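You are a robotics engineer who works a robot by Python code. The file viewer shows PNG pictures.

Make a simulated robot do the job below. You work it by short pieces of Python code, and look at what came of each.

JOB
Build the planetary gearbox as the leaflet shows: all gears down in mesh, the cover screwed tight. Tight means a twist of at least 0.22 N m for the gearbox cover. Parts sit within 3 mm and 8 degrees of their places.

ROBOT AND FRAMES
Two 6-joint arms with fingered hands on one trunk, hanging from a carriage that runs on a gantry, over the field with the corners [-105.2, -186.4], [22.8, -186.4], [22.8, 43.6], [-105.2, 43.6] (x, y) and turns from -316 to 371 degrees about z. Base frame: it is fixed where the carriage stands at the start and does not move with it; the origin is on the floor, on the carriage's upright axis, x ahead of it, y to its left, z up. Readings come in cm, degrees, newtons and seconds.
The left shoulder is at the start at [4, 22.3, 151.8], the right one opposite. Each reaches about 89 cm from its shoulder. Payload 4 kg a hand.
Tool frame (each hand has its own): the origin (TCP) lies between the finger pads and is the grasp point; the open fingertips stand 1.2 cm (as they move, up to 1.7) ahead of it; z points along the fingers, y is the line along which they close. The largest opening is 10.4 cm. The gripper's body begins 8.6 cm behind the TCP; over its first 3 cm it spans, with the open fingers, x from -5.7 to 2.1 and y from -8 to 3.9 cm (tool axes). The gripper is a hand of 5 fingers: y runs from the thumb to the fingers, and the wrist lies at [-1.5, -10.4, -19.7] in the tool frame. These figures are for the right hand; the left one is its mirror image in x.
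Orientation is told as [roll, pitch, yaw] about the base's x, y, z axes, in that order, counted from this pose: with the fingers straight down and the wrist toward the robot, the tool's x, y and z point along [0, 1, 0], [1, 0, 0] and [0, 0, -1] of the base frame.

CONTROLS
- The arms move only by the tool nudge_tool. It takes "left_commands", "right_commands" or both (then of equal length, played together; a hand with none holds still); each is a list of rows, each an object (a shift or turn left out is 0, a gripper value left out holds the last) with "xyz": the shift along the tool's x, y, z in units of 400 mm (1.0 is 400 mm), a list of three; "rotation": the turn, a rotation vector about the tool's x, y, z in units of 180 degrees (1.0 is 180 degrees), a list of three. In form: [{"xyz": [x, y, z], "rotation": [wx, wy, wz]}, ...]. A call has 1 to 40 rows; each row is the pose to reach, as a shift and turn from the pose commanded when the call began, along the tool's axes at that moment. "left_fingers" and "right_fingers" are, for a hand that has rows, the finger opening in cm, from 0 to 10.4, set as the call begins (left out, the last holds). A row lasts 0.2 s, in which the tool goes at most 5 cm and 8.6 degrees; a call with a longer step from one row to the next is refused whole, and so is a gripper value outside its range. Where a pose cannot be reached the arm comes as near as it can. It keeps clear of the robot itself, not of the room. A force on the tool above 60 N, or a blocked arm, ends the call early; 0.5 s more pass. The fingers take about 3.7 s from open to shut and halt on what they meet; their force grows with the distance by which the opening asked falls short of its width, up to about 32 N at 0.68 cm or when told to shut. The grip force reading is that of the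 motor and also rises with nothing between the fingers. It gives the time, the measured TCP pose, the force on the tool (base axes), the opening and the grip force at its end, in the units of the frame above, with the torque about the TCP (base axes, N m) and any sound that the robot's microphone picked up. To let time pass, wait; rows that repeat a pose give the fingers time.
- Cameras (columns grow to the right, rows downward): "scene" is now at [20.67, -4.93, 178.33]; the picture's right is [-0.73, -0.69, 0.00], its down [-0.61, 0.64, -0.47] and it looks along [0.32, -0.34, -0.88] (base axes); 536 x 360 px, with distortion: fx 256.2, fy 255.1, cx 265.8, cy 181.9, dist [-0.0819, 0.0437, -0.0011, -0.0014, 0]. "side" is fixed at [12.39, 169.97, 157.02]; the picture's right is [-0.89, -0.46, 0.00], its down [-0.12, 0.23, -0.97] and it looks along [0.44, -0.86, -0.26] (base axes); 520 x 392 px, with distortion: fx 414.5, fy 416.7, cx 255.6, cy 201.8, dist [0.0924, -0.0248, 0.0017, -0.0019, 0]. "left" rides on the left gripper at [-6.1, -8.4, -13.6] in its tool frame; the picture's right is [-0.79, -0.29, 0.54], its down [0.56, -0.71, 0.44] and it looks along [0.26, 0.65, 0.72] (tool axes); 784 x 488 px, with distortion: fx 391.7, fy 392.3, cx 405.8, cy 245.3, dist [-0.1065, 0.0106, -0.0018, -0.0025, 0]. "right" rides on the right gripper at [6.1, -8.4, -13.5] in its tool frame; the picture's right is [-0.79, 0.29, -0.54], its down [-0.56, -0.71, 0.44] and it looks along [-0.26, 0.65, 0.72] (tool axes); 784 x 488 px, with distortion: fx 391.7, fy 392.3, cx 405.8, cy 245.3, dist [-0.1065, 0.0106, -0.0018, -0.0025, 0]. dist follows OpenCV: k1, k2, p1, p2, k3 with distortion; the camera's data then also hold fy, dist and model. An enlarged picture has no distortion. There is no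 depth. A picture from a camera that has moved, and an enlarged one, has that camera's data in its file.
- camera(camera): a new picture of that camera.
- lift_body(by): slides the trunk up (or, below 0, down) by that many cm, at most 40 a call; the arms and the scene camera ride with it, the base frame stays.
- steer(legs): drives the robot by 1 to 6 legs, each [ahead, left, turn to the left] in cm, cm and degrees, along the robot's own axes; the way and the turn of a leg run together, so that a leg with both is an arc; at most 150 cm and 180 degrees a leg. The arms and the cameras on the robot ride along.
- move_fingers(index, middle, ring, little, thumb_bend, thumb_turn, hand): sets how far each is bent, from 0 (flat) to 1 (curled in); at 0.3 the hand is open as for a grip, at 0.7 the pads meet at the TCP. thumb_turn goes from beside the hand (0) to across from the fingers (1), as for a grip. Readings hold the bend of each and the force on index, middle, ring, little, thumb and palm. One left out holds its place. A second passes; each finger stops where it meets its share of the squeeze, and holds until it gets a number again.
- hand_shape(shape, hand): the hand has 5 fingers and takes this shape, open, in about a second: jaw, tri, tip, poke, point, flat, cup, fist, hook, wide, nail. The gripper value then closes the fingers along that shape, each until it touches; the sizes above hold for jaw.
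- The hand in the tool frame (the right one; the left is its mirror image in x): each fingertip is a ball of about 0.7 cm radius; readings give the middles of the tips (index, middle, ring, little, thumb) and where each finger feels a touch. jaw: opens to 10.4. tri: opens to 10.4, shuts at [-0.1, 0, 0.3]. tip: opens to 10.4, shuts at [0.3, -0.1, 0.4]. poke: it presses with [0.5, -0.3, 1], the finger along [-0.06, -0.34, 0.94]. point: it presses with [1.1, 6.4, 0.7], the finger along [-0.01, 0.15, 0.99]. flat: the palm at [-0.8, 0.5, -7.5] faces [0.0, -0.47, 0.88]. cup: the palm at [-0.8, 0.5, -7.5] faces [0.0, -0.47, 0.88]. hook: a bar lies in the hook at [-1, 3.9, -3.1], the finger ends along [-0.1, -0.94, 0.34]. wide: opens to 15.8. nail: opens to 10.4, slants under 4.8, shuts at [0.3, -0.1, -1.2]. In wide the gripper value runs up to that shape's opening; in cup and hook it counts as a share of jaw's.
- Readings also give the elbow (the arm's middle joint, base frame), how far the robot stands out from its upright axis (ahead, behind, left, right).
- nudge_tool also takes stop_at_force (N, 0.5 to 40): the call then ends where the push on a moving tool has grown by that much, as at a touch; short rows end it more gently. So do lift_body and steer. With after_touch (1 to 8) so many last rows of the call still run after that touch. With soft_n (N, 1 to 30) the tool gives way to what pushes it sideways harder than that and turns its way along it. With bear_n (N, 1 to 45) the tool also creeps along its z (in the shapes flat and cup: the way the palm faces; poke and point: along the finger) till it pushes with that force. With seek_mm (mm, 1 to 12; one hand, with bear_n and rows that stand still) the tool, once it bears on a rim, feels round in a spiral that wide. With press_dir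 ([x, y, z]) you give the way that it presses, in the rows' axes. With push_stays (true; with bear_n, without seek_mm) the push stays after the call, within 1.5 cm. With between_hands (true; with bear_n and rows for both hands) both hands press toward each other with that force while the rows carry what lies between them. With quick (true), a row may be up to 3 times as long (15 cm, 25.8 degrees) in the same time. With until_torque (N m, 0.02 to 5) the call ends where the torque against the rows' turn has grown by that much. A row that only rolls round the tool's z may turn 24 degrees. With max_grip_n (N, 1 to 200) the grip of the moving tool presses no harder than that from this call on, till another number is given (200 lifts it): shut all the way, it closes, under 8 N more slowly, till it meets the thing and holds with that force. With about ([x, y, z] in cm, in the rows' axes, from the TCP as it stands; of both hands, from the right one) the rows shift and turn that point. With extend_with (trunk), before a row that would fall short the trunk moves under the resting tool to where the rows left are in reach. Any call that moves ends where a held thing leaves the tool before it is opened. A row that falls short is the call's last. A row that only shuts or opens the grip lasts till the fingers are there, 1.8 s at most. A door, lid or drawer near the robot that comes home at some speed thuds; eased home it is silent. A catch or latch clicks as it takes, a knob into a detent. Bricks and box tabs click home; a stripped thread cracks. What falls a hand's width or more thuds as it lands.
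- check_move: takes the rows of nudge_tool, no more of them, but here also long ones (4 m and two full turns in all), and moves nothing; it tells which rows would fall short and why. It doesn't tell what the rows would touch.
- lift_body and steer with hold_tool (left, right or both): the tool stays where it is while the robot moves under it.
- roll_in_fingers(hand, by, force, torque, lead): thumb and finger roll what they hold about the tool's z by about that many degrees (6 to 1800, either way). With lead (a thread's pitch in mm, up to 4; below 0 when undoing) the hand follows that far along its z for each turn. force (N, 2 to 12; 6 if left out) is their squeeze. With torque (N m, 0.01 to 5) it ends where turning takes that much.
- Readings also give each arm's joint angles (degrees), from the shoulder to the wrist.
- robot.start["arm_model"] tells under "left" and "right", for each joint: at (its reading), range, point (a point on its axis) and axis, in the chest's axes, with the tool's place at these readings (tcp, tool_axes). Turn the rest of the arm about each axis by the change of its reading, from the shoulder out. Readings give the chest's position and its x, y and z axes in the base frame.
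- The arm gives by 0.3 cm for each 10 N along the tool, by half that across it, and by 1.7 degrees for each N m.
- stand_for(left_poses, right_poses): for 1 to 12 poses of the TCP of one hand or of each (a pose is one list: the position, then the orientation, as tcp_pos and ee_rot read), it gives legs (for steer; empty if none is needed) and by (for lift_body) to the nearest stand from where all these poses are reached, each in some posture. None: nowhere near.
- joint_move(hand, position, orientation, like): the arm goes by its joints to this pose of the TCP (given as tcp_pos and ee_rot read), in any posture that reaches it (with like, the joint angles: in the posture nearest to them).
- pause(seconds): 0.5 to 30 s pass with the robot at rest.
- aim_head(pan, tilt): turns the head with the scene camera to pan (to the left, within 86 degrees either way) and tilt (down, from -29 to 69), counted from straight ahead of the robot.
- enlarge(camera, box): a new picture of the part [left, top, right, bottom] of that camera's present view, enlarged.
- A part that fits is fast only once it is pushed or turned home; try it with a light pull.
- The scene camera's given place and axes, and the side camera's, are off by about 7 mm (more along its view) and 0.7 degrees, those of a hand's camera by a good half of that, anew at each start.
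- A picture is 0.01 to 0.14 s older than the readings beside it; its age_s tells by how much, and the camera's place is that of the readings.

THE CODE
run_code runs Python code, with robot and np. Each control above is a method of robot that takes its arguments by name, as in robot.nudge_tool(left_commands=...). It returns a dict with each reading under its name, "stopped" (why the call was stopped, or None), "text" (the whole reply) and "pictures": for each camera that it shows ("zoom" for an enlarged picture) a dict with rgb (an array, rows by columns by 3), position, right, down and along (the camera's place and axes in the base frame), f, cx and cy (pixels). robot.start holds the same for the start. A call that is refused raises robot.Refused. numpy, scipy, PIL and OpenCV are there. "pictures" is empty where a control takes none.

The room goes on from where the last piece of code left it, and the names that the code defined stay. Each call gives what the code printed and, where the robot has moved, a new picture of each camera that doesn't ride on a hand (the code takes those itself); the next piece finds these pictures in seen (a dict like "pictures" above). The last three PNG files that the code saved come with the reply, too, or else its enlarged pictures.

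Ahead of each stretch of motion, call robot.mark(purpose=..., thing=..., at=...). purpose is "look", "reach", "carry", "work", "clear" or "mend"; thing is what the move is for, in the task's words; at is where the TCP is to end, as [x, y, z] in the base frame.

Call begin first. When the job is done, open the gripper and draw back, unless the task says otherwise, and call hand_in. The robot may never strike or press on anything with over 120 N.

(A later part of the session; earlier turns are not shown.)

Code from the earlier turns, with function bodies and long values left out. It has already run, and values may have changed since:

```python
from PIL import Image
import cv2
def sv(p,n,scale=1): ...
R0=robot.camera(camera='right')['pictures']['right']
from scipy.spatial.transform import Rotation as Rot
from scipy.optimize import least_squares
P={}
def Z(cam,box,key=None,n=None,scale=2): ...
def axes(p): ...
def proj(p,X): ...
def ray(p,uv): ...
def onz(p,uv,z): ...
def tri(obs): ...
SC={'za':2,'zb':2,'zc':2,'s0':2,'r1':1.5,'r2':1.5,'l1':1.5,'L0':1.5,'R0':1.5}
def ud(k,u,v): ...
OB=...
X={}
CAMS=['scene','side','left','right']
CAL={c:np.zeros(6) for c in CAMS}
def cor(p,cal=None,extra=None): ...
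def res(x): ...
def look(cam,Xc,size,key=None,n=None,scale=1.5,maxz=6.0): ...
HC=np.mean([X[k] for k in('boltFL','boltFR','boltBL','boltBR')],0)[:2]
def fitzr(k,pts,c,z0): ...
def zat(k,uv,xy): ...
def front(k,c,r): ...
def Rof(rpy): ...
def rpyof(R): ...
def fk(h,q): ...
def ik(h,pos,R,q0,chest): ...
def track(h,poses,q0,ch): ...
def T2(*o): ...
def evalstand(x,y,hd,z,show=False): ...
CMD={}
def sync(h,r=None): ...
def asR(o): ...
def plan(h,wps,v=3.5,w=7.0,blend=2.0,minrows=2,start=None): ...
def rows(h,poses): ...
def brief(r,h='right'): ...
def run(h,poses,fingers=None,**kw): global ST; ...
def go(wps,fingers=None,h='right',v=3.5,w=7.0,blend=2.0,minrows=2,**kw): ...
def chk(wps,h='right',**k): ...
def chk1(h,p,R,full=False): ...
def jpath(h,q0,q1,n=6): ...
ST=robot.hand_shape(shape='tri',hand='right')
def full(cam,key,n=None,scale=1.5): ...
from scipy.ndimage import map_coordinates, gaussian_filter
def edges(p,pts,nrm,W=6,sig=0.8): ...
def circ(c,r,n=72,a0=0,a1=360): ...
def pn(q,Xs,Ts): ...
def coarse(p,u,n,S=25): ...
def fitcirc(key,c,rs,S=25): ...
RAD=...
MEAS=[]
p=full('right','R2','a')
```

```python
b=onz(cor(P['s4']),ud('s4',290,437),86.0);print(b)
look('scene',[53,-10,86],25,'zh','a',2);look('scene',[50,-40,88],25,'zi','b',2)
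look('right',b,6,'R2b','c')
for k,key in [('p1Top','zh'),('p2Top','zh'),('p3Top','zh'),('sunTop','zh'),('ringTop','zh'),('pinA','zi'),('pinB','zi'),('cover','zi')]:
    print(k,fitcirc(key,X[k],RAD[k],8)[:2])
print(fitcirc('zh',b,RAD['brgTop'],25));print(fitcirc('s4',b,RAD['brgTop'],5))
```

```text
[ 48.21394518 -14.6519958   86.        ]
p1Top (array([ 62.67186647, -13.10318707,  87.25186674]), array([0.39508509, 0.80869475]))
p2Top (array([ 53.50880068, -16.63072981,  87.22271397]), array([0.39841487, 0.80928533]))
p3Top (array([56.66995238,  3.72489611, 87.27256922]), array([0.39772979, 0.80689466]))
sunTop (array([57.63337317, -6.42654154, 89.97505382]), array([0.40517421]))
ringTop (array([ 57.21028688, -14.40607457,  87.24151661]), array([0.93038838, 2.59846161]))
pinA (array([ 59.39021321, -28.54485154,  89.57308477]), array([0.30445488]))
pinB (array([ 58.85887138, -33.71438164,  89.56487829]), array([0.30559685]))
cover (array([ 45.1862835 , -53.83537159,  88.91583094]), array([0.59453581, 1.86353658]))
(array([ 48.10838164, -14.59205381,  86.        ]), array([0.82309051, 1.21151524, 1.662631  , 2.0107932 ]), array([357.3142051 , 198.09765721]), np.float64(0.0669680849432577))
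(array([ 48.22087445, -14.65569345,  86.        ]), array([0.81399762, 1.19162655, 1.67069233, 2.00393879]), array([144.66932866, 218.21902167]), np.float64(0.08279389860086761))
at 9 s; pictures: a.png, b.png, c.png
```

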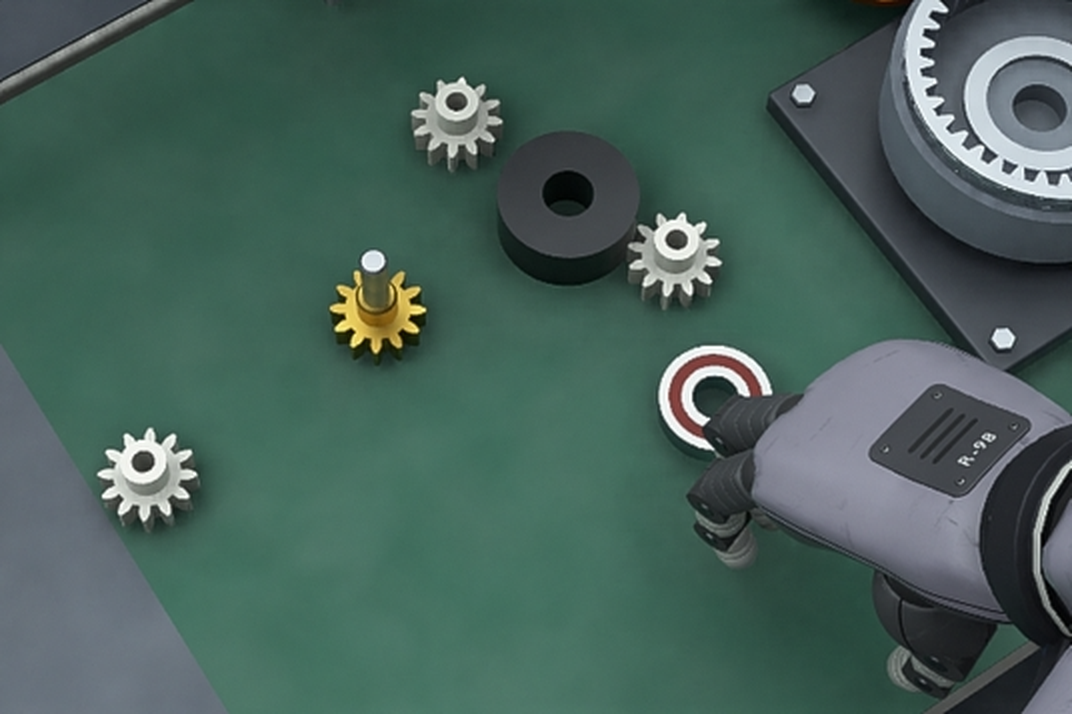

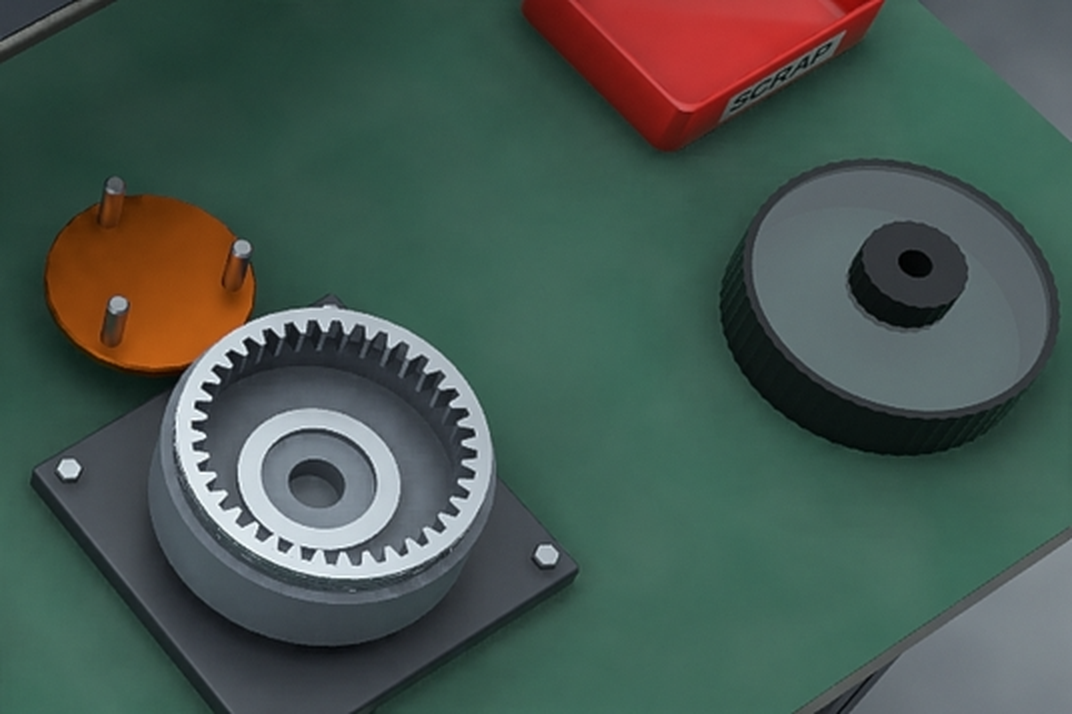

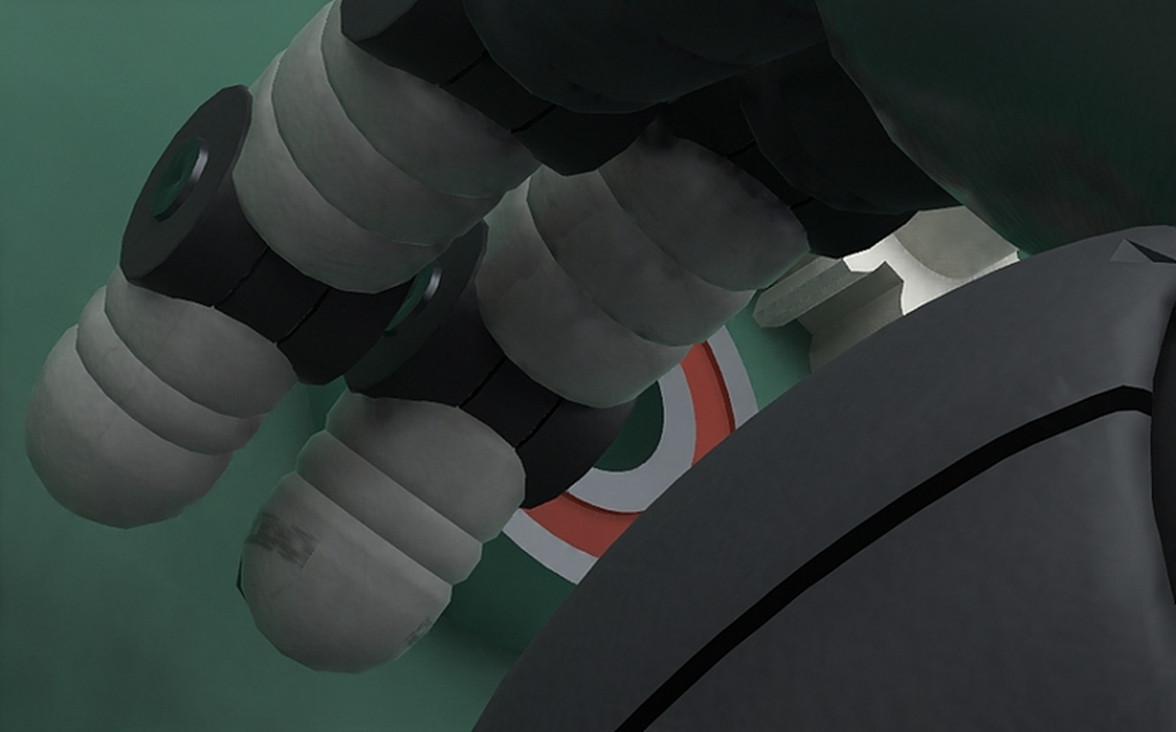

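```python
X['brg2']=np.array([48.2,-14.6,86.0]);RAD['brg2']=RAD['brgTop']=[.845,1.205,1.675,2.0];RAD['ringTop']=[.94,2.6];RAD['sunTop']=[.4];RAD['cover']=[.6,1.86]
for k in('p1Top','p2Top','p3Top'): RAD[k]=[.415,.8]
X['seat']=np.r_[HC,88.75];RAD['seat']=[2.02,2.8]
for k in['p3Top','sunTop']: look('right',X[k],3,'R2'+k)
MEAS=[m for m in MEAS if m[0]!='pinC']
for k,key,S in [('p3Top','R2p3Top',25),('sunTop','R2sunTop',25),('brg2','zh',8),('brg2','s4',4),('brg2','R2b',20),('brgTop','s1',4),('brgTop','s2',4),('seat','za',6),('seat','zi',6),('seat','r3',8),('p1Top','s2',3),('p2Top','s2',3),('p3Top','s2',3),('ringTop','s2',3),('cover','zi',6),('cover','s1',3)]:
    cc,rs,uv,e=fitcirc(key,X[k],RAD[k],S);print(k,key,cc.round(2),rs.round(3),round(e,2));MEAS.append((k,key,uv))
MAN=[(k,a,np.array(ud(a,u,v))) for k in('boltFL','boltFR','boltBL','boltBR','pinC') for a,u,v in OB[k]]
MAN+=[(k,a,np.array(ud(a,u,v))) for k,a,u,v in [('boltBL','zi',68.5,468.5),('boltFR','zi',546.5,554.5),('boltFL','zg',329.5,692),('pinC','r4',715,214),('pinC','zg',168.5,159.5),('boltFL','R1',517,569),('boltFR','R1',677.5,712.5),('boltFL','R2',831,607),('pinA','s4',96,201),('pinB','s4',140.5,168.5),('pinC','s4',16,166)]]
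CT=np.array([6.15,-8.4,-13.52]); AT=axes(R0)@Rof([0,0,0])   # nominal camera in tool frame
def toolcam(p,cal=None):
    q=dict(p);q['position']=CT;q['right'],q['down'],q['along']=AT;return cor(q,cal)
TIPS=[('R2b',[0.92,3.37,0.51],ud('R2b',129,424)),('R2b',[-1.0,3.37,0.37],ud('R2b',346,567))]
def stopid(key): p=P[key];return (p['cam'],)+tuple(np.round(p['position'],2))
def bundle(usetips=True):
    allm=[(k,a,uv,.3) for k,a,uv in MEAS]+[(k,a,uv,.7) for k,a,uv in MAN]
    ks=sorted({m[0] for m in allm});pics=sorted({m[1] for m in allm});stops=sorted({stopid(a) for a in pics})
    def res(x):
        cal={c:x[6*i:6*i+6] for i,c in enumerate(CAMS)};out=[]
        for c in CAMS:
            s=1 if c in('scene','side') else .55
            out+=list(cal[c][:3]/np.radians(.5*s))+list(cal[c][3:]/(.5*s))
        N=x[24+3*len(ks):].reshape(-1,6);out+=list((N/np.r_[[np.radians(.05)]*3,[.04]*3]).ravel())
        Q={a:cor(P[a],{P[a]['cam']:cal[P[a]['cam']]+N[stops.index(stopid(a))]}) for a in pics}
        Xs={k:x[24+3*j:27+3*j] for j,k in enumerate(ks)}
        for a,b in(('p1Top','p2Top'),('p3Top','p2Top'),('brg2','brgTop'),('pinA','pinB'),('pinA','pinC'),('boltFL','boltFR'),('boltFL','boltBL')): out.append((Xs[a][2]-Xs[b][2])/.01)
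        if usetips:
            for a,t,uv in TIPS: out+=list((proj(toolcam(P[a],cal),t)[0]-uv)/8)
        for k,a,uv,sg in allm: out+=list((proj(Q[a],Xs[k])[0]-uv)/sg)
        return np.array(out)
    x0=np.r_[np.concatenate([CAL[c] for c in CAMS]),np.concatenate([X[k] for k in ks]),np.zeros(6*len(stops))]
    s=least_squares(res,x0,loss='soft_l1',x_scale='jac',max_nfev=25)
    for i,c in enumerate(CAMS): CAL[c]=s.x[6*i:6*i+6];print(c,np.degrees(CAL[c][:3]).round(2),CAL[c][3:].round(2))
    for j,k in enumerate(ks): X[k]=s.x[24+3*j:27+3*j];print(k,X[k].round(2))
    N=s.x[24+3*len(ks):].reshape(-1,6)
    for a,n in zip(stops,N): print(a[0],np.degrees(n[:3]).round(2),n[3:].round(2))
    f=s.fun[-2*len(allm):].reshape(-1,2)
    print([(m[0],m[1],e.round(1)) for m,e in zip(allm,f) if abs(e).max()>2.5])
for a,t,uv in TIPS: print(proj(toolcam(P[a]),t)[0]-uv,P[a]['f']/19)
import time;t0=time.time();bundle();print(time.time()-t0)
for a,t,uv in TIPS: print(proj(toolcam(P[a]),t)[0]-uv)
```

```text
p3Top R2p3Top [56.58  3.57 87.27] [0.412 0.8  ] 0.08
sunTop R2sunTop [57.72 -6.52 89.98] [0.4] 0.08
brg2 zh [ 48.11 -14.59  86.  ] [0.823 1.212 1.663 2.011] 0.07
brg2 s4 [ 48.22 -14.66  86.  ] [0.814 1.192 1.671 2.004] 0.08
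brg2 R2b [ 48.16 -14.75  86.  ] [0.841 1.198 1.668 1.994] 0.07
brgTop s1 [ 39.61 -13.31  86.  ] [0.813 1.193 1.665 1.998] 0.08
brgTop s2 [ 39.61 -13.32  86.  ] [0.816 1.197 1.667 1.999] 0.08
seat za [ 50.29 -30.41  88.75] [2.012 2.808] 0.07
seat zi [ 50.18 -30.41  88.75] [2.006 2.805] 0.07
seat r3 [ 50.33 -30.44  88.75] [2.018 2.807] 0.1
p1Top s2 [ 62.76 -13.03  87.25] [0.374 0.8  ] 0.13
p2Top s2 [ 53.61 -16.64  87.22] [0.376 0.811] 0.13
p3Top s2 [56.72  3.78 87.27] [0.385 0.804] 0.08
ringTop s2 [ 57.31 -14.37  87.24] [0.922 2.589] 0.05
cover zi [ 45.19 -53.84  88.92] [0.595 1.864] 0.08
cover s1 [ 45.35 -53.87  88.92] [0.59  1.896] 0.09
[-21.06889775 -11.96027093] 103.91052631578947
[-6.79991254 -7.59983209] 103.91052631578947
scene [-0.14 -0.48  0.14] [-0.58  0.07  0.32]
side [-0.54 -0.01  0.12] [ 0.01 -0.06 -0.32]
left [-0.03  0.01 -0.02] [ 0.06 -0.01  0.18]
right [ 0.04  0.19 -0.12] [ 0.09  0.04 -0.37]
boltBL [ 56.36 -24.42  86.29]
boltBR [ 56.34 -36.44  86.27]
boltFL [ 44.34 -24.4   86.29]
boltFR [ 44.31 -36.42  86.29]
brg2 [ 48.23 -14.61  86.01]
brgTop [ 39.6  -13.2   86.01]
cover [ 45.38 -53.9   88.92]
p1Top [ 62.8  -13.06  87.2 ]
p2Top [ 53.64 -16.62  87.2 ]
p3Top [56.75  3.8  87.23]
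pinA [ 59.53 -28.51  89.61]
pinB [ 59.01 -33.69  89.61]
pinC [ 63.66 -31.52  89.6 ]
ringTop [ 57.35 -14.38  87.2 ]
seat [ 50.32 -30.43  88.75]
sunTop [57.72 -6.36 90.03]
left [-0.01  0.01 -0.  ] [ 0.01 -0.    0.01]
right [-0.04  0.    0.03] [-0.01 -0.01  0.04]
right [ 0.07 -0.01 -0.02] [-0.04 -0.09  0.  ]
right [ 0.07  0.02 -0.04] [ 0.   -0.04 -0.08]
scene [-0.    0.01 -0.01] [0.01 0.   0.02]
scene [ 0.01 -0.03 -0.  ] [-0.02 -0.   -0.03]
scene [ 0.02 -0.02  0.01] [-0.   -0.01  0.01]
side [ 0.   -0.01 -0.  ] [-0.    0.01 -0.  ]
[]
11.120535135269165
[-19.27396087  -9.20074372]
[-5.10307771 -4.82200124]
at 9 s; pictures: 121_zoom.png, 123_zoom.png
```

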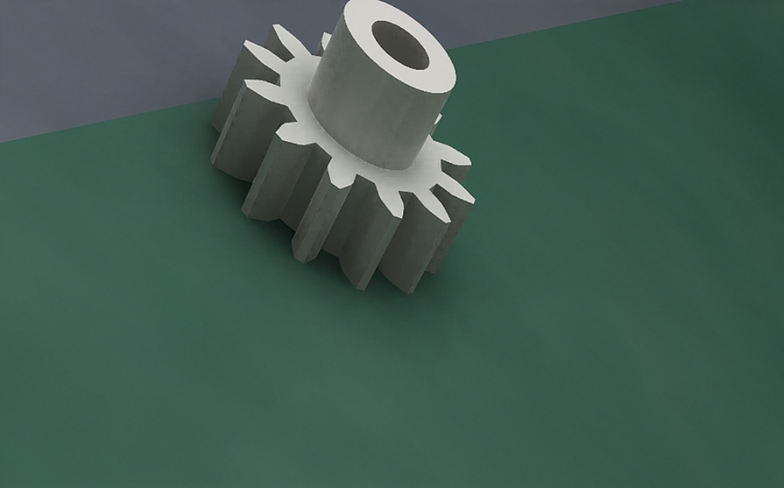

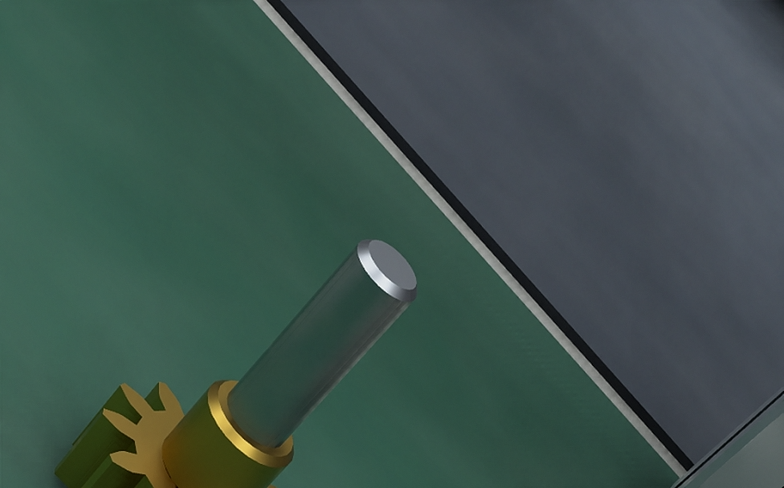

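```python
HC=X['seat'][:2].copy()
def tilt(R,dx=0,dy=0): return R@Rot.from_rotvec(np.radians([dx,dy,0])).as_matrix()
Rb=tilt(Rof([0,0,32]),-1)
b=X['brg2']
robot.mark(purpose='reach',thing='bearing',at=[48.25,-14.65,86.15])
go([([b[0]+.03,b[1]-.05,87.8],Rb)],v=2.5)
look('right',b,7,'R3b');cc,rs,uv,e=fitcirc('R3b',b,RAD['brg2']);print(cc,rs,e)
if np.linalg.norm(cc-b)<.3 and abs(rs[0]-.845)<.03:
    MEAS.append(('brg2','R3b',uv))
    go([([b[0]+.03,b[1]-.05,86.15],Rb)],v=.5,stop_at_force=4)
    print(ST['right_fingertips'])
    look('right',b,7,'R4b','a');cc,rs,uv,e=fitcirc('R4b',b,RAD['brg2']);print(cc,rs,e)
    look('side',b,5,'s5','b',2);look('scene',b,5,'zj','c',2)
```

```text
t 10.6 stop None | pos [48.3, -14.65, 87.96] rot [-0.1, -0.8, 32.1] F [-0.3, -0.3, 0.7] T [-0.02, 0.02, 0.0] gap 5.4 grip 0.1 ff [0.0, 0.0, 0.0, 0.1, 0.0, 0.0]
  > right joints allow a turn about the tool's z of: [170.0, -120.0]
   cmd [ 48.26 -14.66  87.8 ] [-0. -1. 32.]
[ 48.32374811 -14.63415282  86.00752954] [0.84640226 1.20566395 1.67876046 2.00636414] 0.0853288980407597
t 12.1 stop None | pos [48.1, -14.58, 86.23] rot [0.2, -0.9, 32.1] F [-0.3, 0.4, 1.1] T [-0.03, 0.07, -0.01] gap 5.4 grip 0.1 ff [0.0, 0.0, 0.0, 0.0, 0.9, 0.1]
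  > right joints allow a turn about the tool's z of: [190.0, -150.0]
   cmd [ 48.26 -14.66  86.15] [-0. -1. 32.]
[[0.92, 3.37, 0.51], [-1.0, 3.37, 0.37], [-2.62, -0.79, -5.59], [-4.14, -1.07, -6.19], [0.04, -3.49, 0.31]]
[ 48.35804746 -14.6210153   86.00752954] [0.84309142 1.19970418 1.67217396 1.99804249] 0.0977123635351965
at 12 s; pictures: scene, side, a.png, b.png, c.png
```

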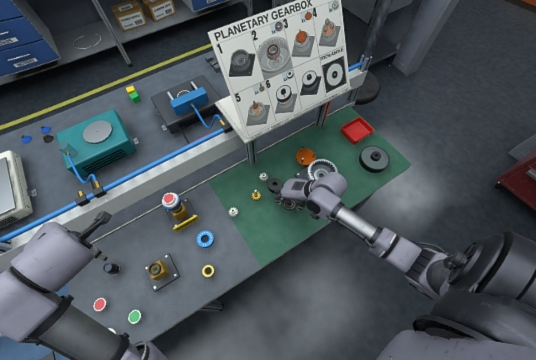

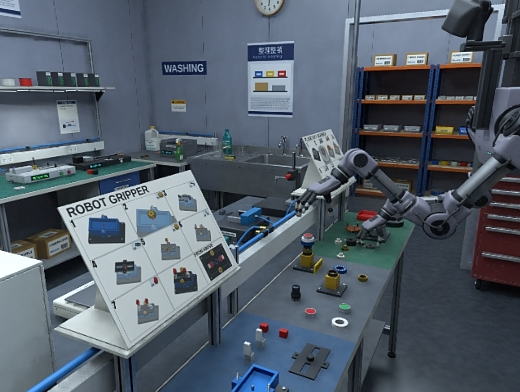

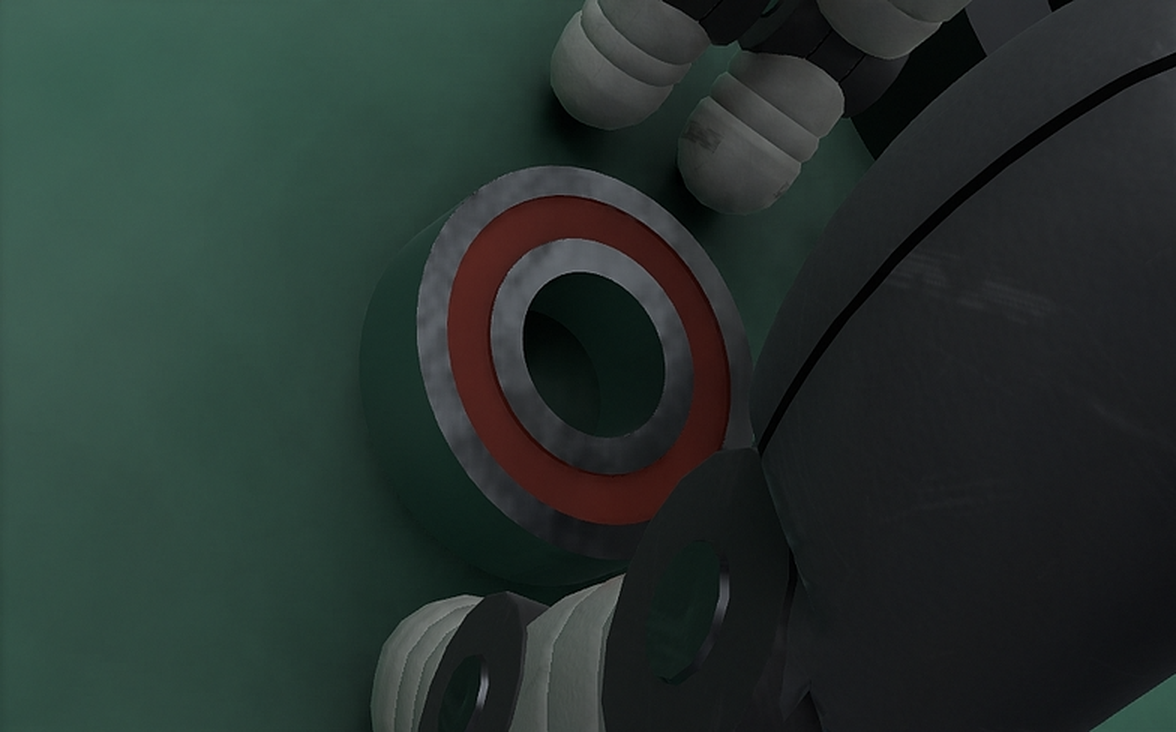

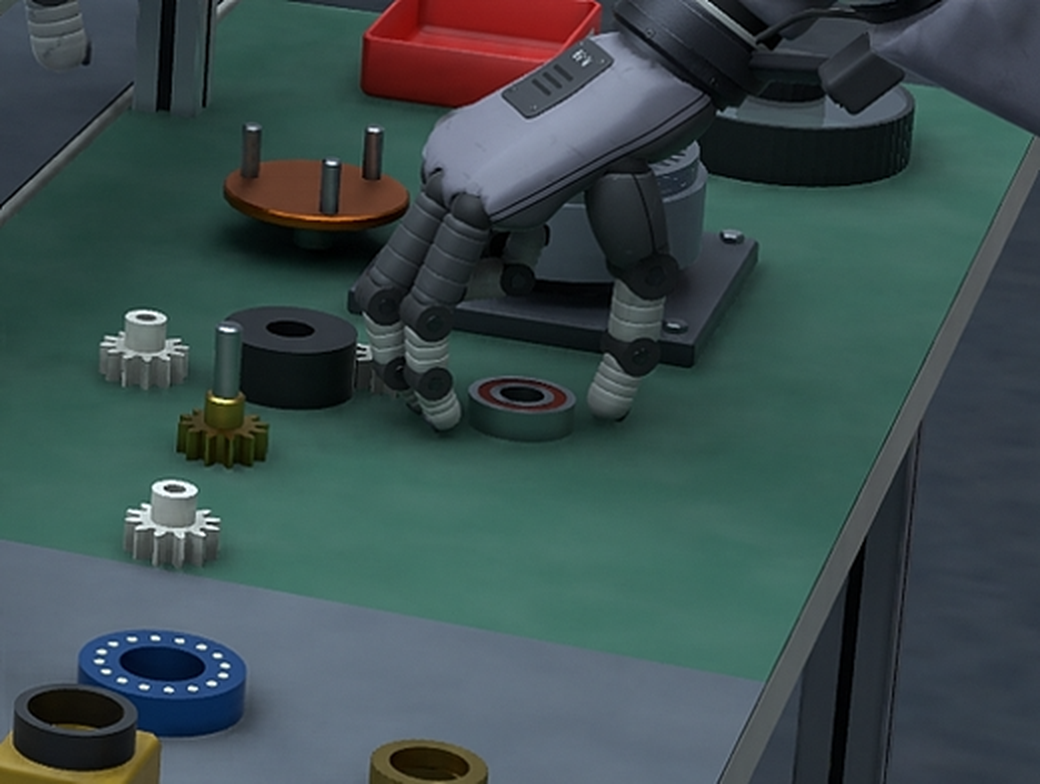

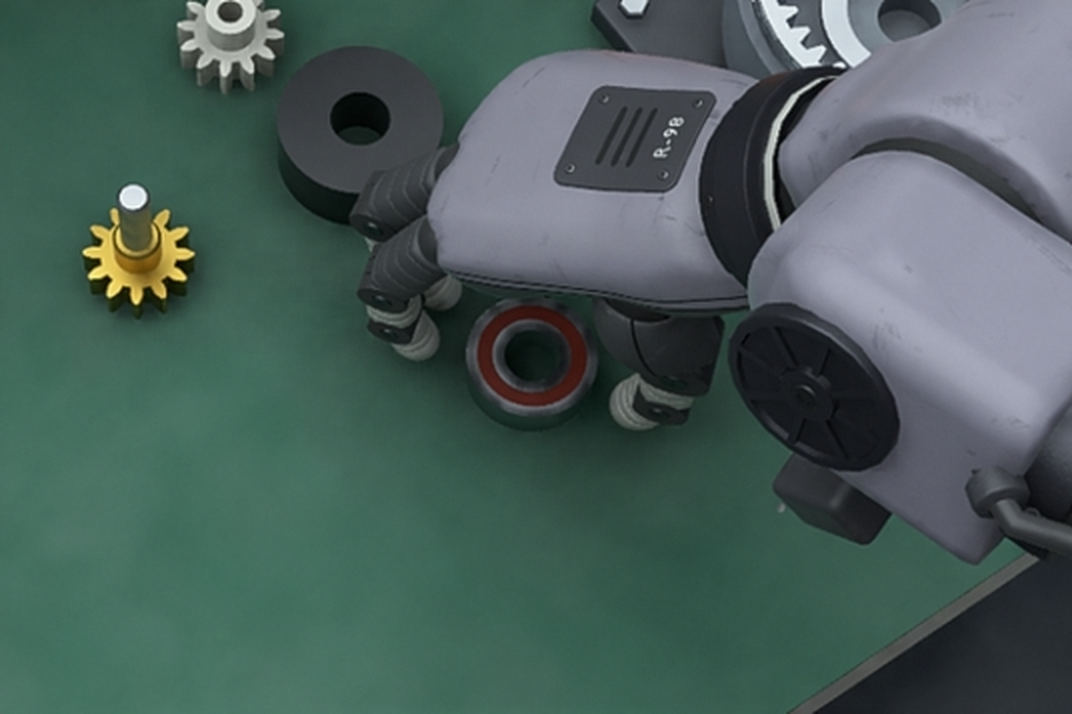

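```python
print([l for l in ST['text'].split('\n') if l.startswith('right_') and 'touch' in l]);print([k for k in ST if 'right' in k])
print('index',T2(('s5',443,412),('zj',418,339),('R4b',610,72)))
print('thumb',T2(('s5',607,401),('zj',634,405)))
print('middle',T2(('zj',440,290),('R4b',737,157)))
R=Rof(ST['right_ee_rot']);print(np.array(ST['right_fingertips'])@R.T+ST['right_tcp_pos'])
def tcp_from_cam(p): R=axes(p).T@AT;return p['position']-R@CT,R
for k in['R2','R3b','R4b']: a,R=tcp_from_cam(P[k]);print(k,a.round(2),rpyof(R).round(2))
```

```text
['right_touch: [-, -, -, -, [0.35, -3.89, 1.15]]']
['right_tcp_pos', 'right_ee_rot', 'right_wrist_force', 'right_torque', 'right_finger_gap', 'right_grasp_force', 'right_shape', 'right_bend', 'right_finger forces', 'right_fingertips', 'right_touch', 'right_joint angles', 'right_elbow', "right joints allow a turn about the tool's z of"]
index (array([ 50.6552575 , -12.11363544,  85.72532689]), [0.06, 0.05, 0.1])
thumb (array([ 45.25774844, -16.38489181,  85.591448  ]), [0.0, 0.0])
middle (array([ 51.56324573, -13.61229631,  85.90208757]), [0.07, 0.07])
[[ 50.47136225 -12.00432216  85.77621069]
 [ 51.49012735 -13.63231293  85.90949134]
 [ 48.75922261 -17.28231092  91.79772316]
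 [ 49.32297865 -18.72543964  92.3879423 ]
 [ 45.12620136 -16.39696456  85.8653612 ]]
R2 [ 39.6  -13.11  88.07] [-0.1   0.12 13.31]
R3b [ 48.31 -14.63  88.  ] [ 0.01 -0.75 32.03]
R4b [ 48.3  -14.51  86.19] [ 0.01 -0.95 31.97]
at 12 s; pictures: none, as the robot has not moved
```

```python
# shift the vision frame up by the touch result
dz=0.19
for c,k in (('scene','zj'),('side','s5'),('left','L0'),('right','R4b')): CAL[c][3:]+=axes(P[k])@np.array([0,0,dz])
for k in X: X[k]=X[k]+[0,0,dz]
b=X['brg2']
Rb=tilt(Rof([0,0,32]),.3);pg=CMD['right'][0]+[0,0,.08]
run('right',[(pg,Rb)]*2,fingers=0,max_grip_n=12)
def tips(): print(ST['right_fingertips'],ST.get('right_touch'))
tips()
look('right',b,7,'R5b','a');print(fitcirc('R5b',b,RAD['brg2']))
look('side',b,5,'s5','b',2)
```

```text
t 13.0 stop None | pos [48.1, -14.54, 86.22] rot [0.2, 0.4, 32.0] F [-0.5, 0.2, -0.4] T [-0.01, 0.01, -0.03] gap 3.85 grip 0.1 ff [0.2, 0.3, 0.0, 0.1, 0.4, 0.0]
  > right joints allow a turn about the tool's z of: [190.0, -150.0]
   cmd [ 48.26 -14.66  86.23] [ 0.   0.3 32. ]
[[0.81, 2.5, 0.38], [-0.98, 2.43, 0.38], [-2.62, -0.79, -5.59], [-4.14, -1.07, -6.19], [0.01, -2.8, 0.24]] [None, None, None, None, [-0.04, -2.01, 0.37]]
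(array([ 48.12682524, -14.62320753,  86.19752954]), array([0.83812361, 1.19342169, 1.66267692, 1.98687872]), array([386.39547183, 242.08094809]), np.float64(0.10060235568235001))
at 13 s; pictures: scene, side, a.png, b.png
```

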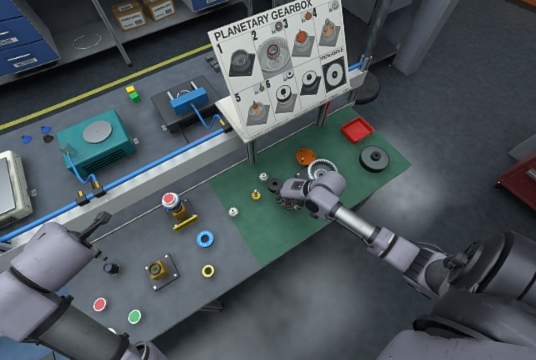

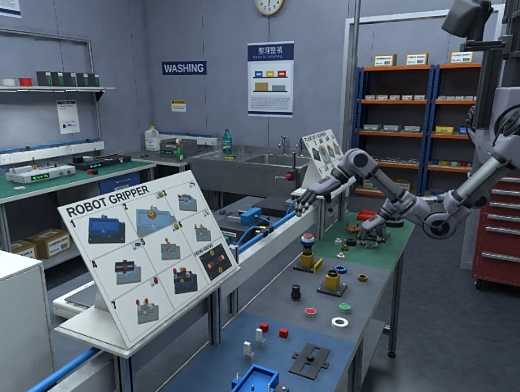

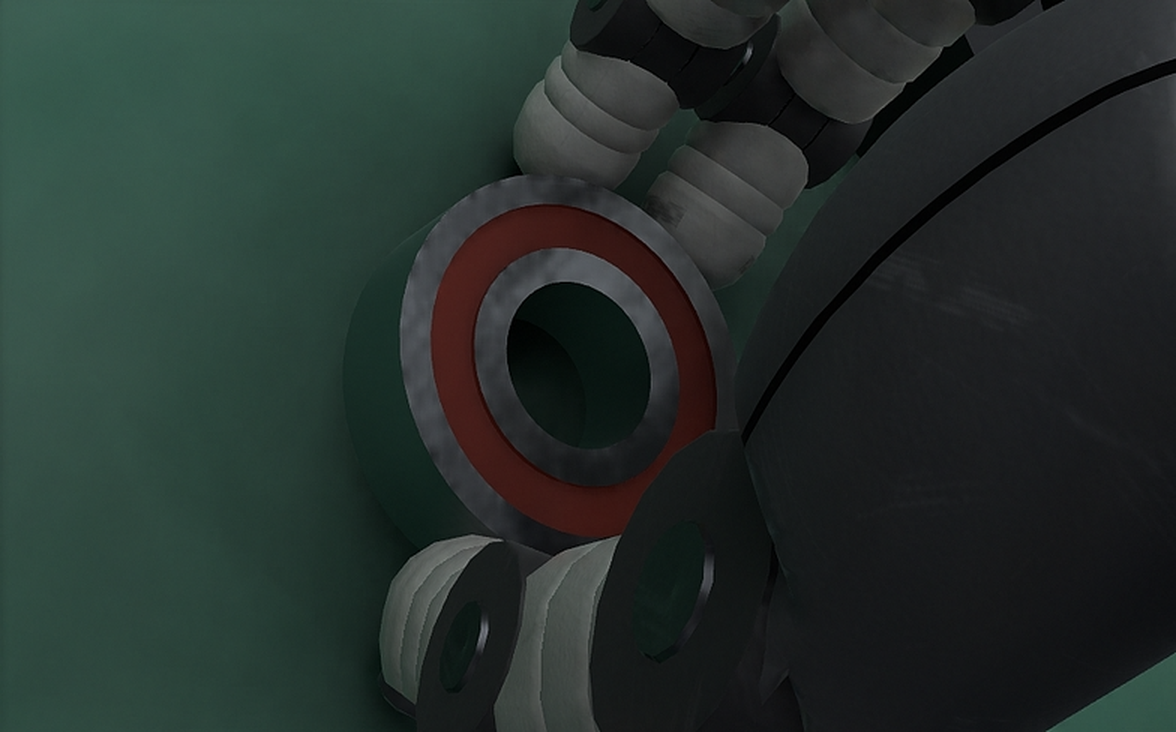

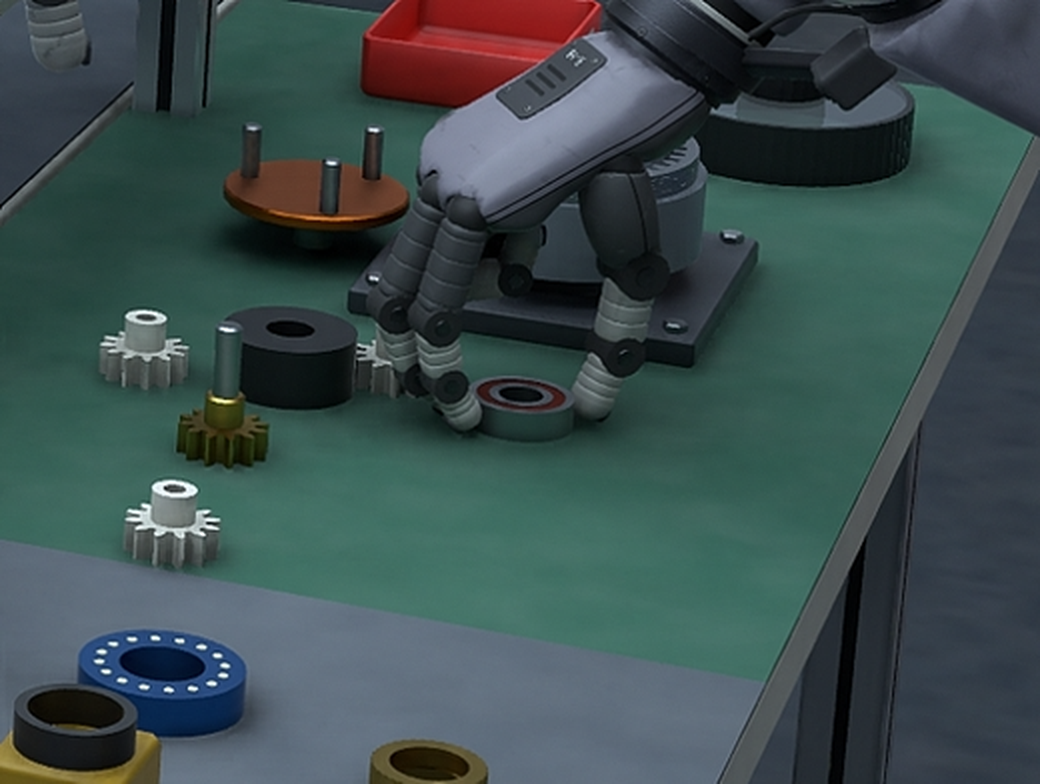

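```python
r=robot.camera(camera='right');print(r['text'][:300]);print(list(r.keys()))
ST=robot.pause(seconds=.5);brief(ST);tips()
```

```text
taken
['stopped', 'text', 'taken', 'pictures']
t 13.5 stop None | pos [48.09, -14.55, 86.22] rot [0.2, 0.4, 32.0] F [-0.1, 0.7, 0.3] T [0.03, -0.03, 0.0] gap 3.5 grip 8.5 ff [3.3, 3.4, 0.0, 0.1, 6.8, 0.0]
[[0.81, 2.46, 0.39], [-1.08, 2.25, 0.41], [-2.64, -0.69, -5.8], [-4.26, -0.96, -6.42], [-0.04, -2.6, 0.26]] [[0.71, 1.9, 0.38], [-0.86, 1.81, 0.37], None, None, [0.1, -2.0, 0.32]]
at 13 s; pictures: scene, side
```

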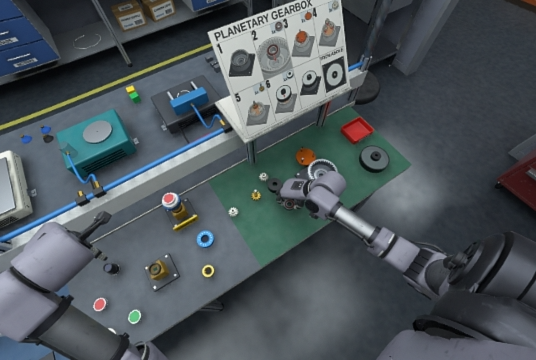

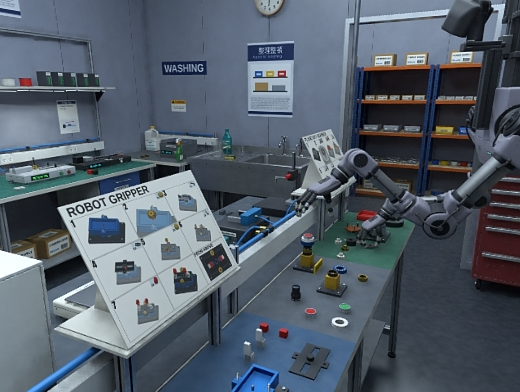

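```python
p=look('side',b,5,'s6',None,2)
def crop(key,c,half,n,sc):
    p=P[key];u=proj(cor(p),c)[0];l,t=int(u[0]-half[0]),int(u[1]-half[1])
    im=Image.fromarray(p['rgb']).crop((l,t,l+2*half[0],t+2*half[1]));im=im.resize((im.width*sc,im.height*sc),Image.BICUBIC)
    a=(255*(np.array(im)/255.)**.7).astype(np.uint8)
    q={k:v for k,v in p.items() if not k.startswith('_')};q['rgb']=a;q['f']=p['f']*sc;q['cx']=(p['cx']-l+.5)*sc-.5;q['cy']=(p['cy']-t+.5)*sc-.5
    P[key+'c']=q;SC[key+'c']=1
    if n: sv(a,n)
    return q
crop('s6',b+[0,0,2],(90,60),'a',6)
look('scene',b,5,'zj',None,2);crop('zj',b+[0,0,2],(105,70),'b',5)
```

```text
at 13 s; pictures: a.png, b.png
```

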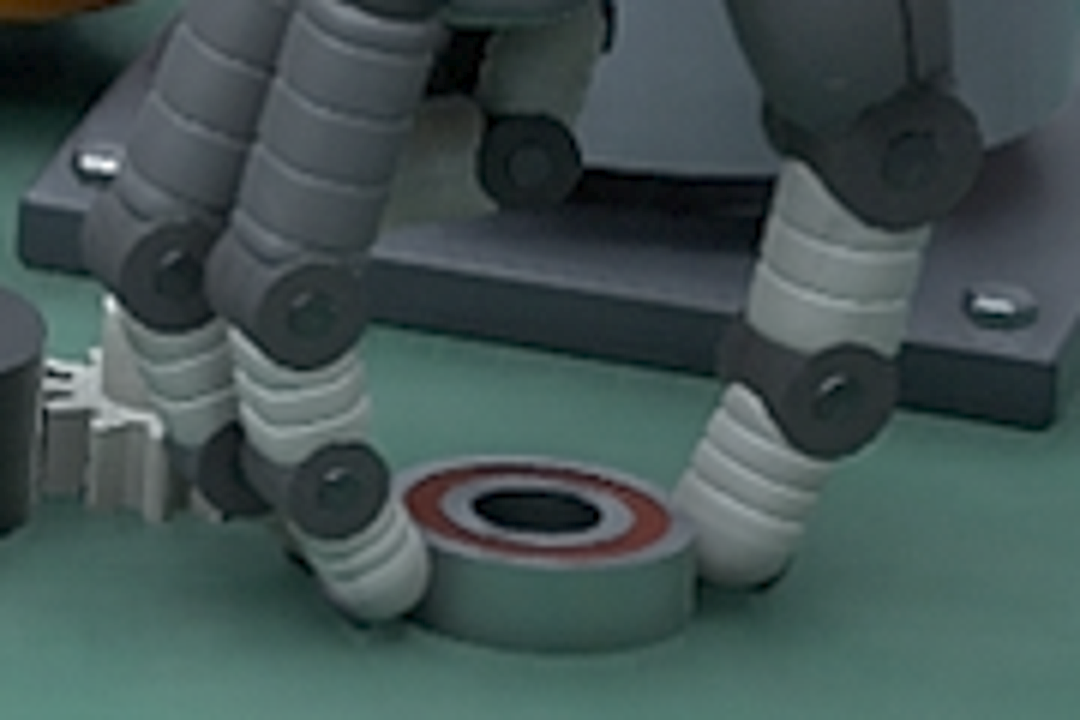

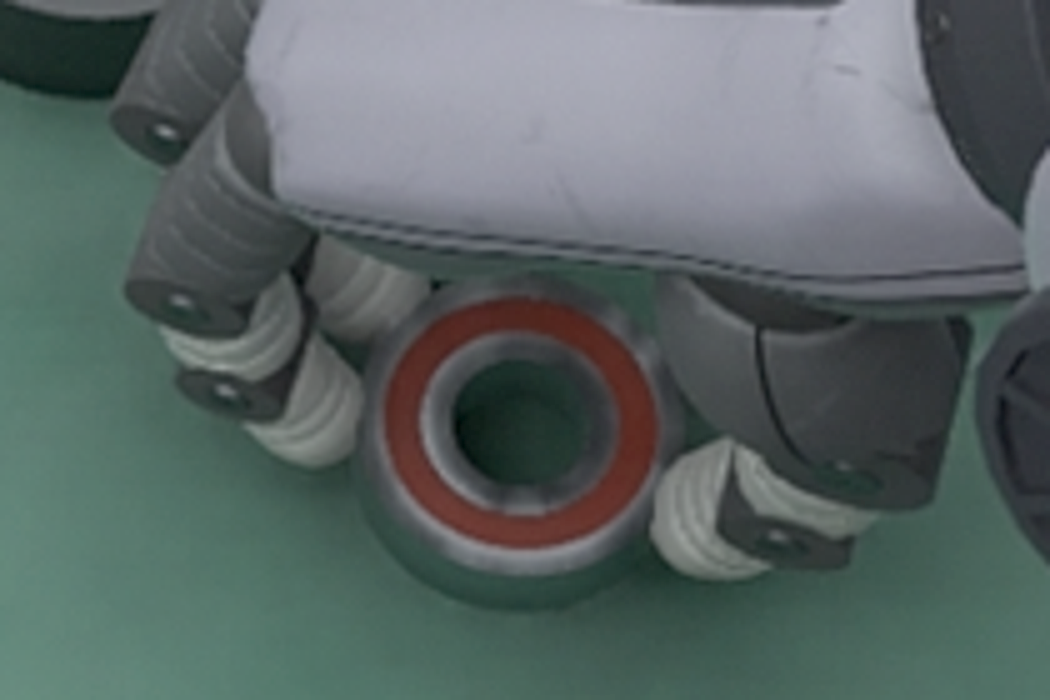

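```python
Rb0=Rof([0,0,32]);bc=T2(('s6c',537,511),('zjc',521,423))[0];print(bc)
for n,o in {'iDIP':[('s6c',338,490),('zjc',230,393)],'iPIP':[('s6c',310,314),('zjc',187,304)],'mPIP':[('s6c',177,274),('zjc',170,134)],'tDIP':[('s6c',838,400),('zjc',787,543)],'tPIP':[('s6c',914,158),('zjc',850,477)]}.items():
    x,e=T2(*o);print(n,((x-bc)@Rb0).round(2),e)
def onx(key,uv,x0):
    q=cor(P[key]);d=ray(q,ud(key,*uv))@Rb0;o=(q['position']-bc)@Rb0;return (o+d*(x0-o[0])/d[0]).round(2)
print('mDIP',onx('s6c',(248,468),-.3),'thumb ball',onx('s6c',(738,525),0),'idx ball',onx('s6c',(375,568),.8))
```

```text
[ 48.2080238  -14.60029783  86.1647986 ]
iDIP [ 1.53  3.24 -1.  ] [0.01, 0.01]
iPIP [ 1.7   3.83 -3.49] [0.02, 0.02]
mPIP [-0.3   4.92 -3.32] [0.0, 0.0]
tDIP [ 0.81 -3.6  -1.72] [0.04, 0.04]
tPIP [ 1.21 -4.15 -5.17] [0.02, 0.02]
mDIP [-0.3   3.8  -0.61] thumb ball [ 0.   -2.68  0.28] idx ball [0.8  2.42 0.38]
at 13 s; pictures: none, as the robot has not moved
```

```python
def seg(a,b,ts):
    a=np.array(a,float);b=np.array(b,float);d=(b-a)/np.linalg.norm(b-a)
    return np.array([a+(b-a)*t for t in ts]),np.tile(d,(len(ts),1))
def cat(l): return np.vstack([a for a,b in l]),np.vstack([b for a,b in l])
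def Rz(a): return Rot.from_euler('z',a,degrees=True).as_matrix()
def rep(m,n,ph): return cat([(m[0]@Rz(ph+360/n*i).T,m[1]@Rz(ph+360/n*i).T) for i in range(n)])
def ringmodel(ph,rt=4.27,rr=4.85,wt=.08,wr=.31,ro=5.3):
    t=cat([seg([rt,wt,0],[rr,wr,0],[.25,.5,.75]),seg([rt,-wt,0],[rr,-wr,0],[.25,.5,.75]),seg([rt,-wt,0],[rt,wt,0],[.5])])
    g=seg([rr,-.1,0],[rr,.1,0],[.5])
    return cat([rep(t,36,ph),rep(g,36,ph+5),circ([0,0,0],ro,90)])
def rect(key,c,half,n=800):
    q=cor(P[key]);s=np.linspace(half,-half,n);gx,gy=np.meshgrid(s,s,indexing='ij')
    u=proj(q,np.c_[c[0]+gx.ravel(),c[1]+gy.ravel(),np.full(n*n,c[2])]).reshape(n,n,2).astype(np.float32)
    return cv2.remap(P[key]['rgb'],u[...,0],u[...,1],cv2.INTER_CUBIC)
def fitmodel(keys,model,x,Ws=(5,3,2,2),prior=None,fs=.3):
    x=np.array(x,float);qs=[cor(P[k]) for k in keys]
    for W in Ws:
        D=[]
        for k,q in zip(keys,qs):
            u,n=pn(q,*model(x));e,ok,_=edges(P[k],u,n,W);D.append((q,e,n,ok))
        def f(x):
            M=model(x)[0];o=[((proj(q,M)-e)*n).sum(1)[ok] for q,e,n,ok in D]
            return np.concatenate(o+([prior(x)] if prior else []))
        s=least_squares(f,x,loss='cauchy',f_scale=max(fs,W/8),x_scale='jac',max_nfev=30);x=s.x
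    return x,(int((abs(s.fun)<.5).sum()),len(s.fun),round(float(np.median(abs(s.fun))),2))
def draw(key,Ms,n,sc=1.5,gam=.7):
    p=P[key];a=(255*(cv2.resize(p['rgb'],None,fx=sc,fy=sc,interpolation=cv2.INTER_CUBIC)/255.)**gam).astype(np.uint8)
    for M,col in zip(Ms,[(255,0,0),(0,255,255),(255,255,0),(255,0,255),(0,255,0),(0,0,255)]):
        for u in (proj(cor(p),M)+.5)*sc-.5:
            if abs(u).max()<5000: cv2.circle(a,tuple(int(v) for v in np.round(u*16)),20,col,-1,cv2.LINE_AA,4)
    sv(a,n)
im=rect('r3',np.r_[HC,91.58],6);sv(im,'a')
t=np.radians(np.arange(0,360,.25))
for key in('r3','za','zi'):
    u=proj(cor(P[key]),np.c_[HC[0]+4.6*np.cos(t),HC[1]+4.6*np.sin(t),91.58+0*t]);v=map_coordinates(P[key]['rgb'].mean(2),[u[:,1],u[:,0]],order=1)
    F=[(v*np.exp(1j*k*t)).mean() for k in range(30,42)];k=np.argmax(np.abs(F));ph=np.degrees(np.angle(F[k]))/(k+30);print(key,k+30,ph)
def m(x): a,b=ringmodel(*x[3:]);return a+x[:3],b
xr,e=fitmodel(['r3','za','zi'],m,[HC[0],HC[1],91.58,ph,4.27,4.85,.08,.31,5.3],Ws=(3,2,2,1.5));print(xr.round(3),e)
draw('r3',[m(xr)[0]],'b')
```

```text
r3 36 4.820917222481452
za 36 4.913606254390408
zi 36 4.8973432372631684
[ 50.318 -30.426  91.632   4.914   4.321   4.815   0.089   0.265   5.305] (798, 985, 0.22)
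at 13 s; pictures: a.png, b.png
```

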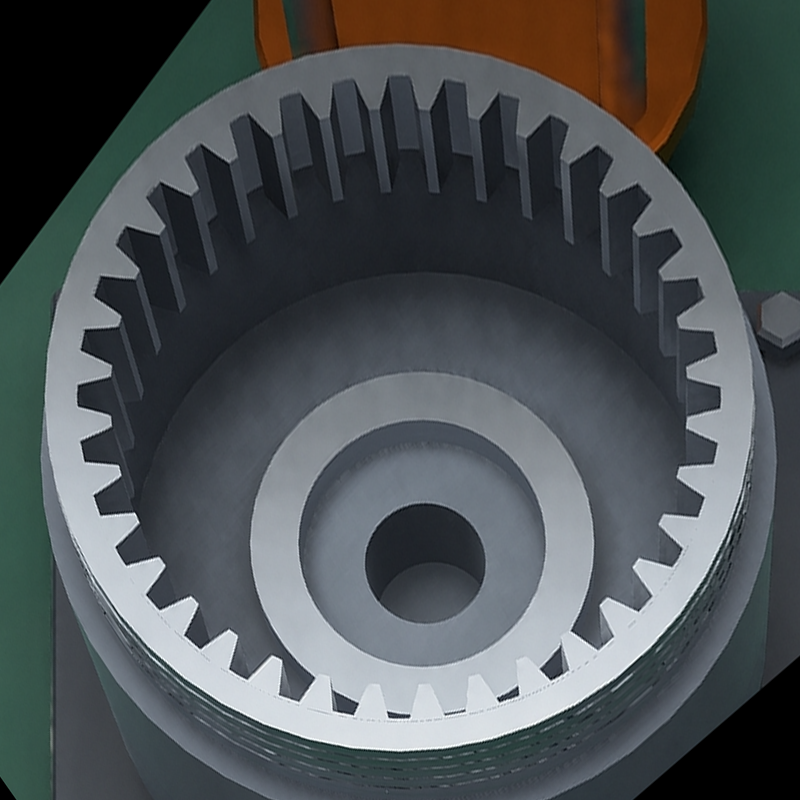

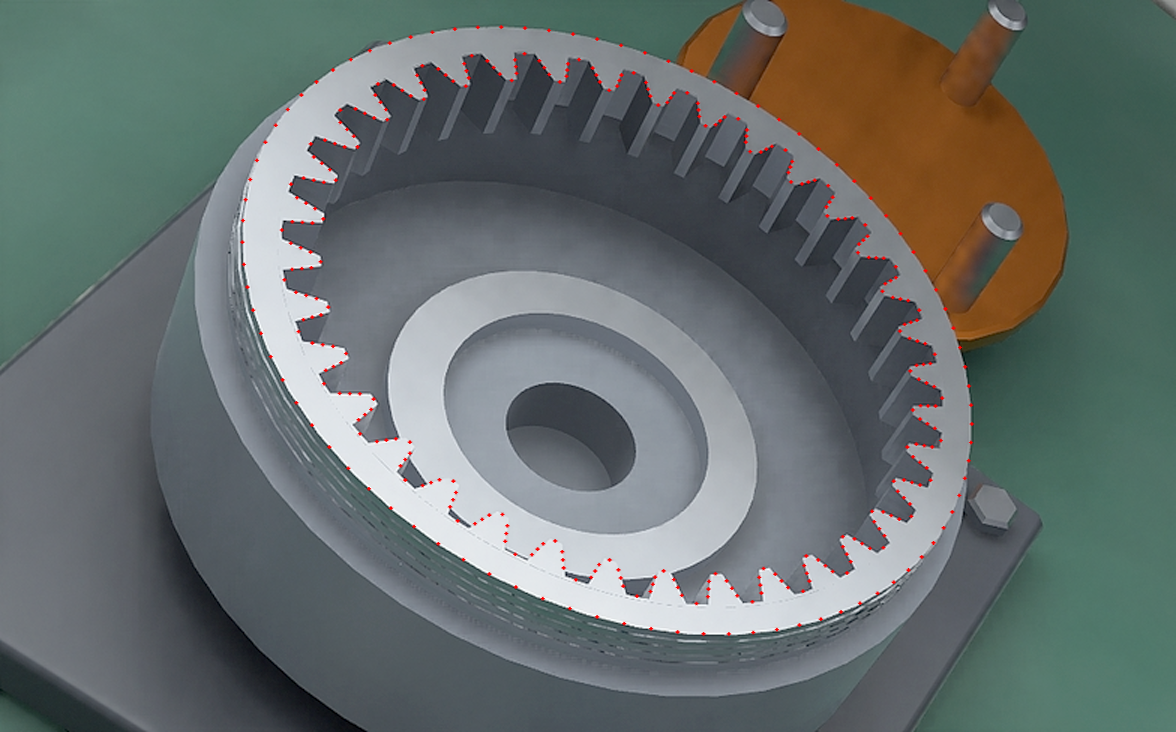

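```python
HC=xr[:2].copy();ZT=xr[2];RP=xr[3:].copy()
robot.mark(purpose='carry',thing='bearing',at=[50.3,-30.4,90.6])
p0=CMD['right'][0]
go([([p0[0],p0[1],94.6],Rb),([HC[0]+.1,HC[1]-.05,94.6],Rb),([HC[0]+.1,HC[1]-.05,93.3],Rb)],v=2.8,blend=3.5)
tips()
look('right',np.r_[HC,92],11,'h1','a');look('side',np.r_[HC,93],5,'s7');crop('s7',np.r_[HC,93],(130,90),'b',4)
look('scene',np.r_[HC,92],5,'zk');crop('zk',np.r_[HC,92],(130,110),'c',4)
```

```text
t 16.4 stop None | pos [50.4, -30.54, 93.31] rot [0.3, 0.4, 32.0] F [-0.9, -0.5, -0.7] T [0.0, 0.0, 0.03] gap 3.3 grip 12.3 ff [5.3, 5.8, 0.0, 0.1, 10.9, 0.0]
  > right joints allow a turn about the tool's z of: [170.0, -110.0]
   cmd [ 50.42 -30.48  93.3 ] [ 0.   0.3 32. ]
[[0.83, 2.22, 0.33], [-0.95, 2.16, 0.38], [-2.74, -0.41, -6.62], [-4.3, -0.72, -7.05], [0.06, -2.49, 0.28]] [[0.71, 1.99, 0.35], [-0.83, 1.8, 0.4], None, None, [0.11, -1.98, 0.32]]
at 16 s; pictures: scene, side, a.png, b.png, c.png
```

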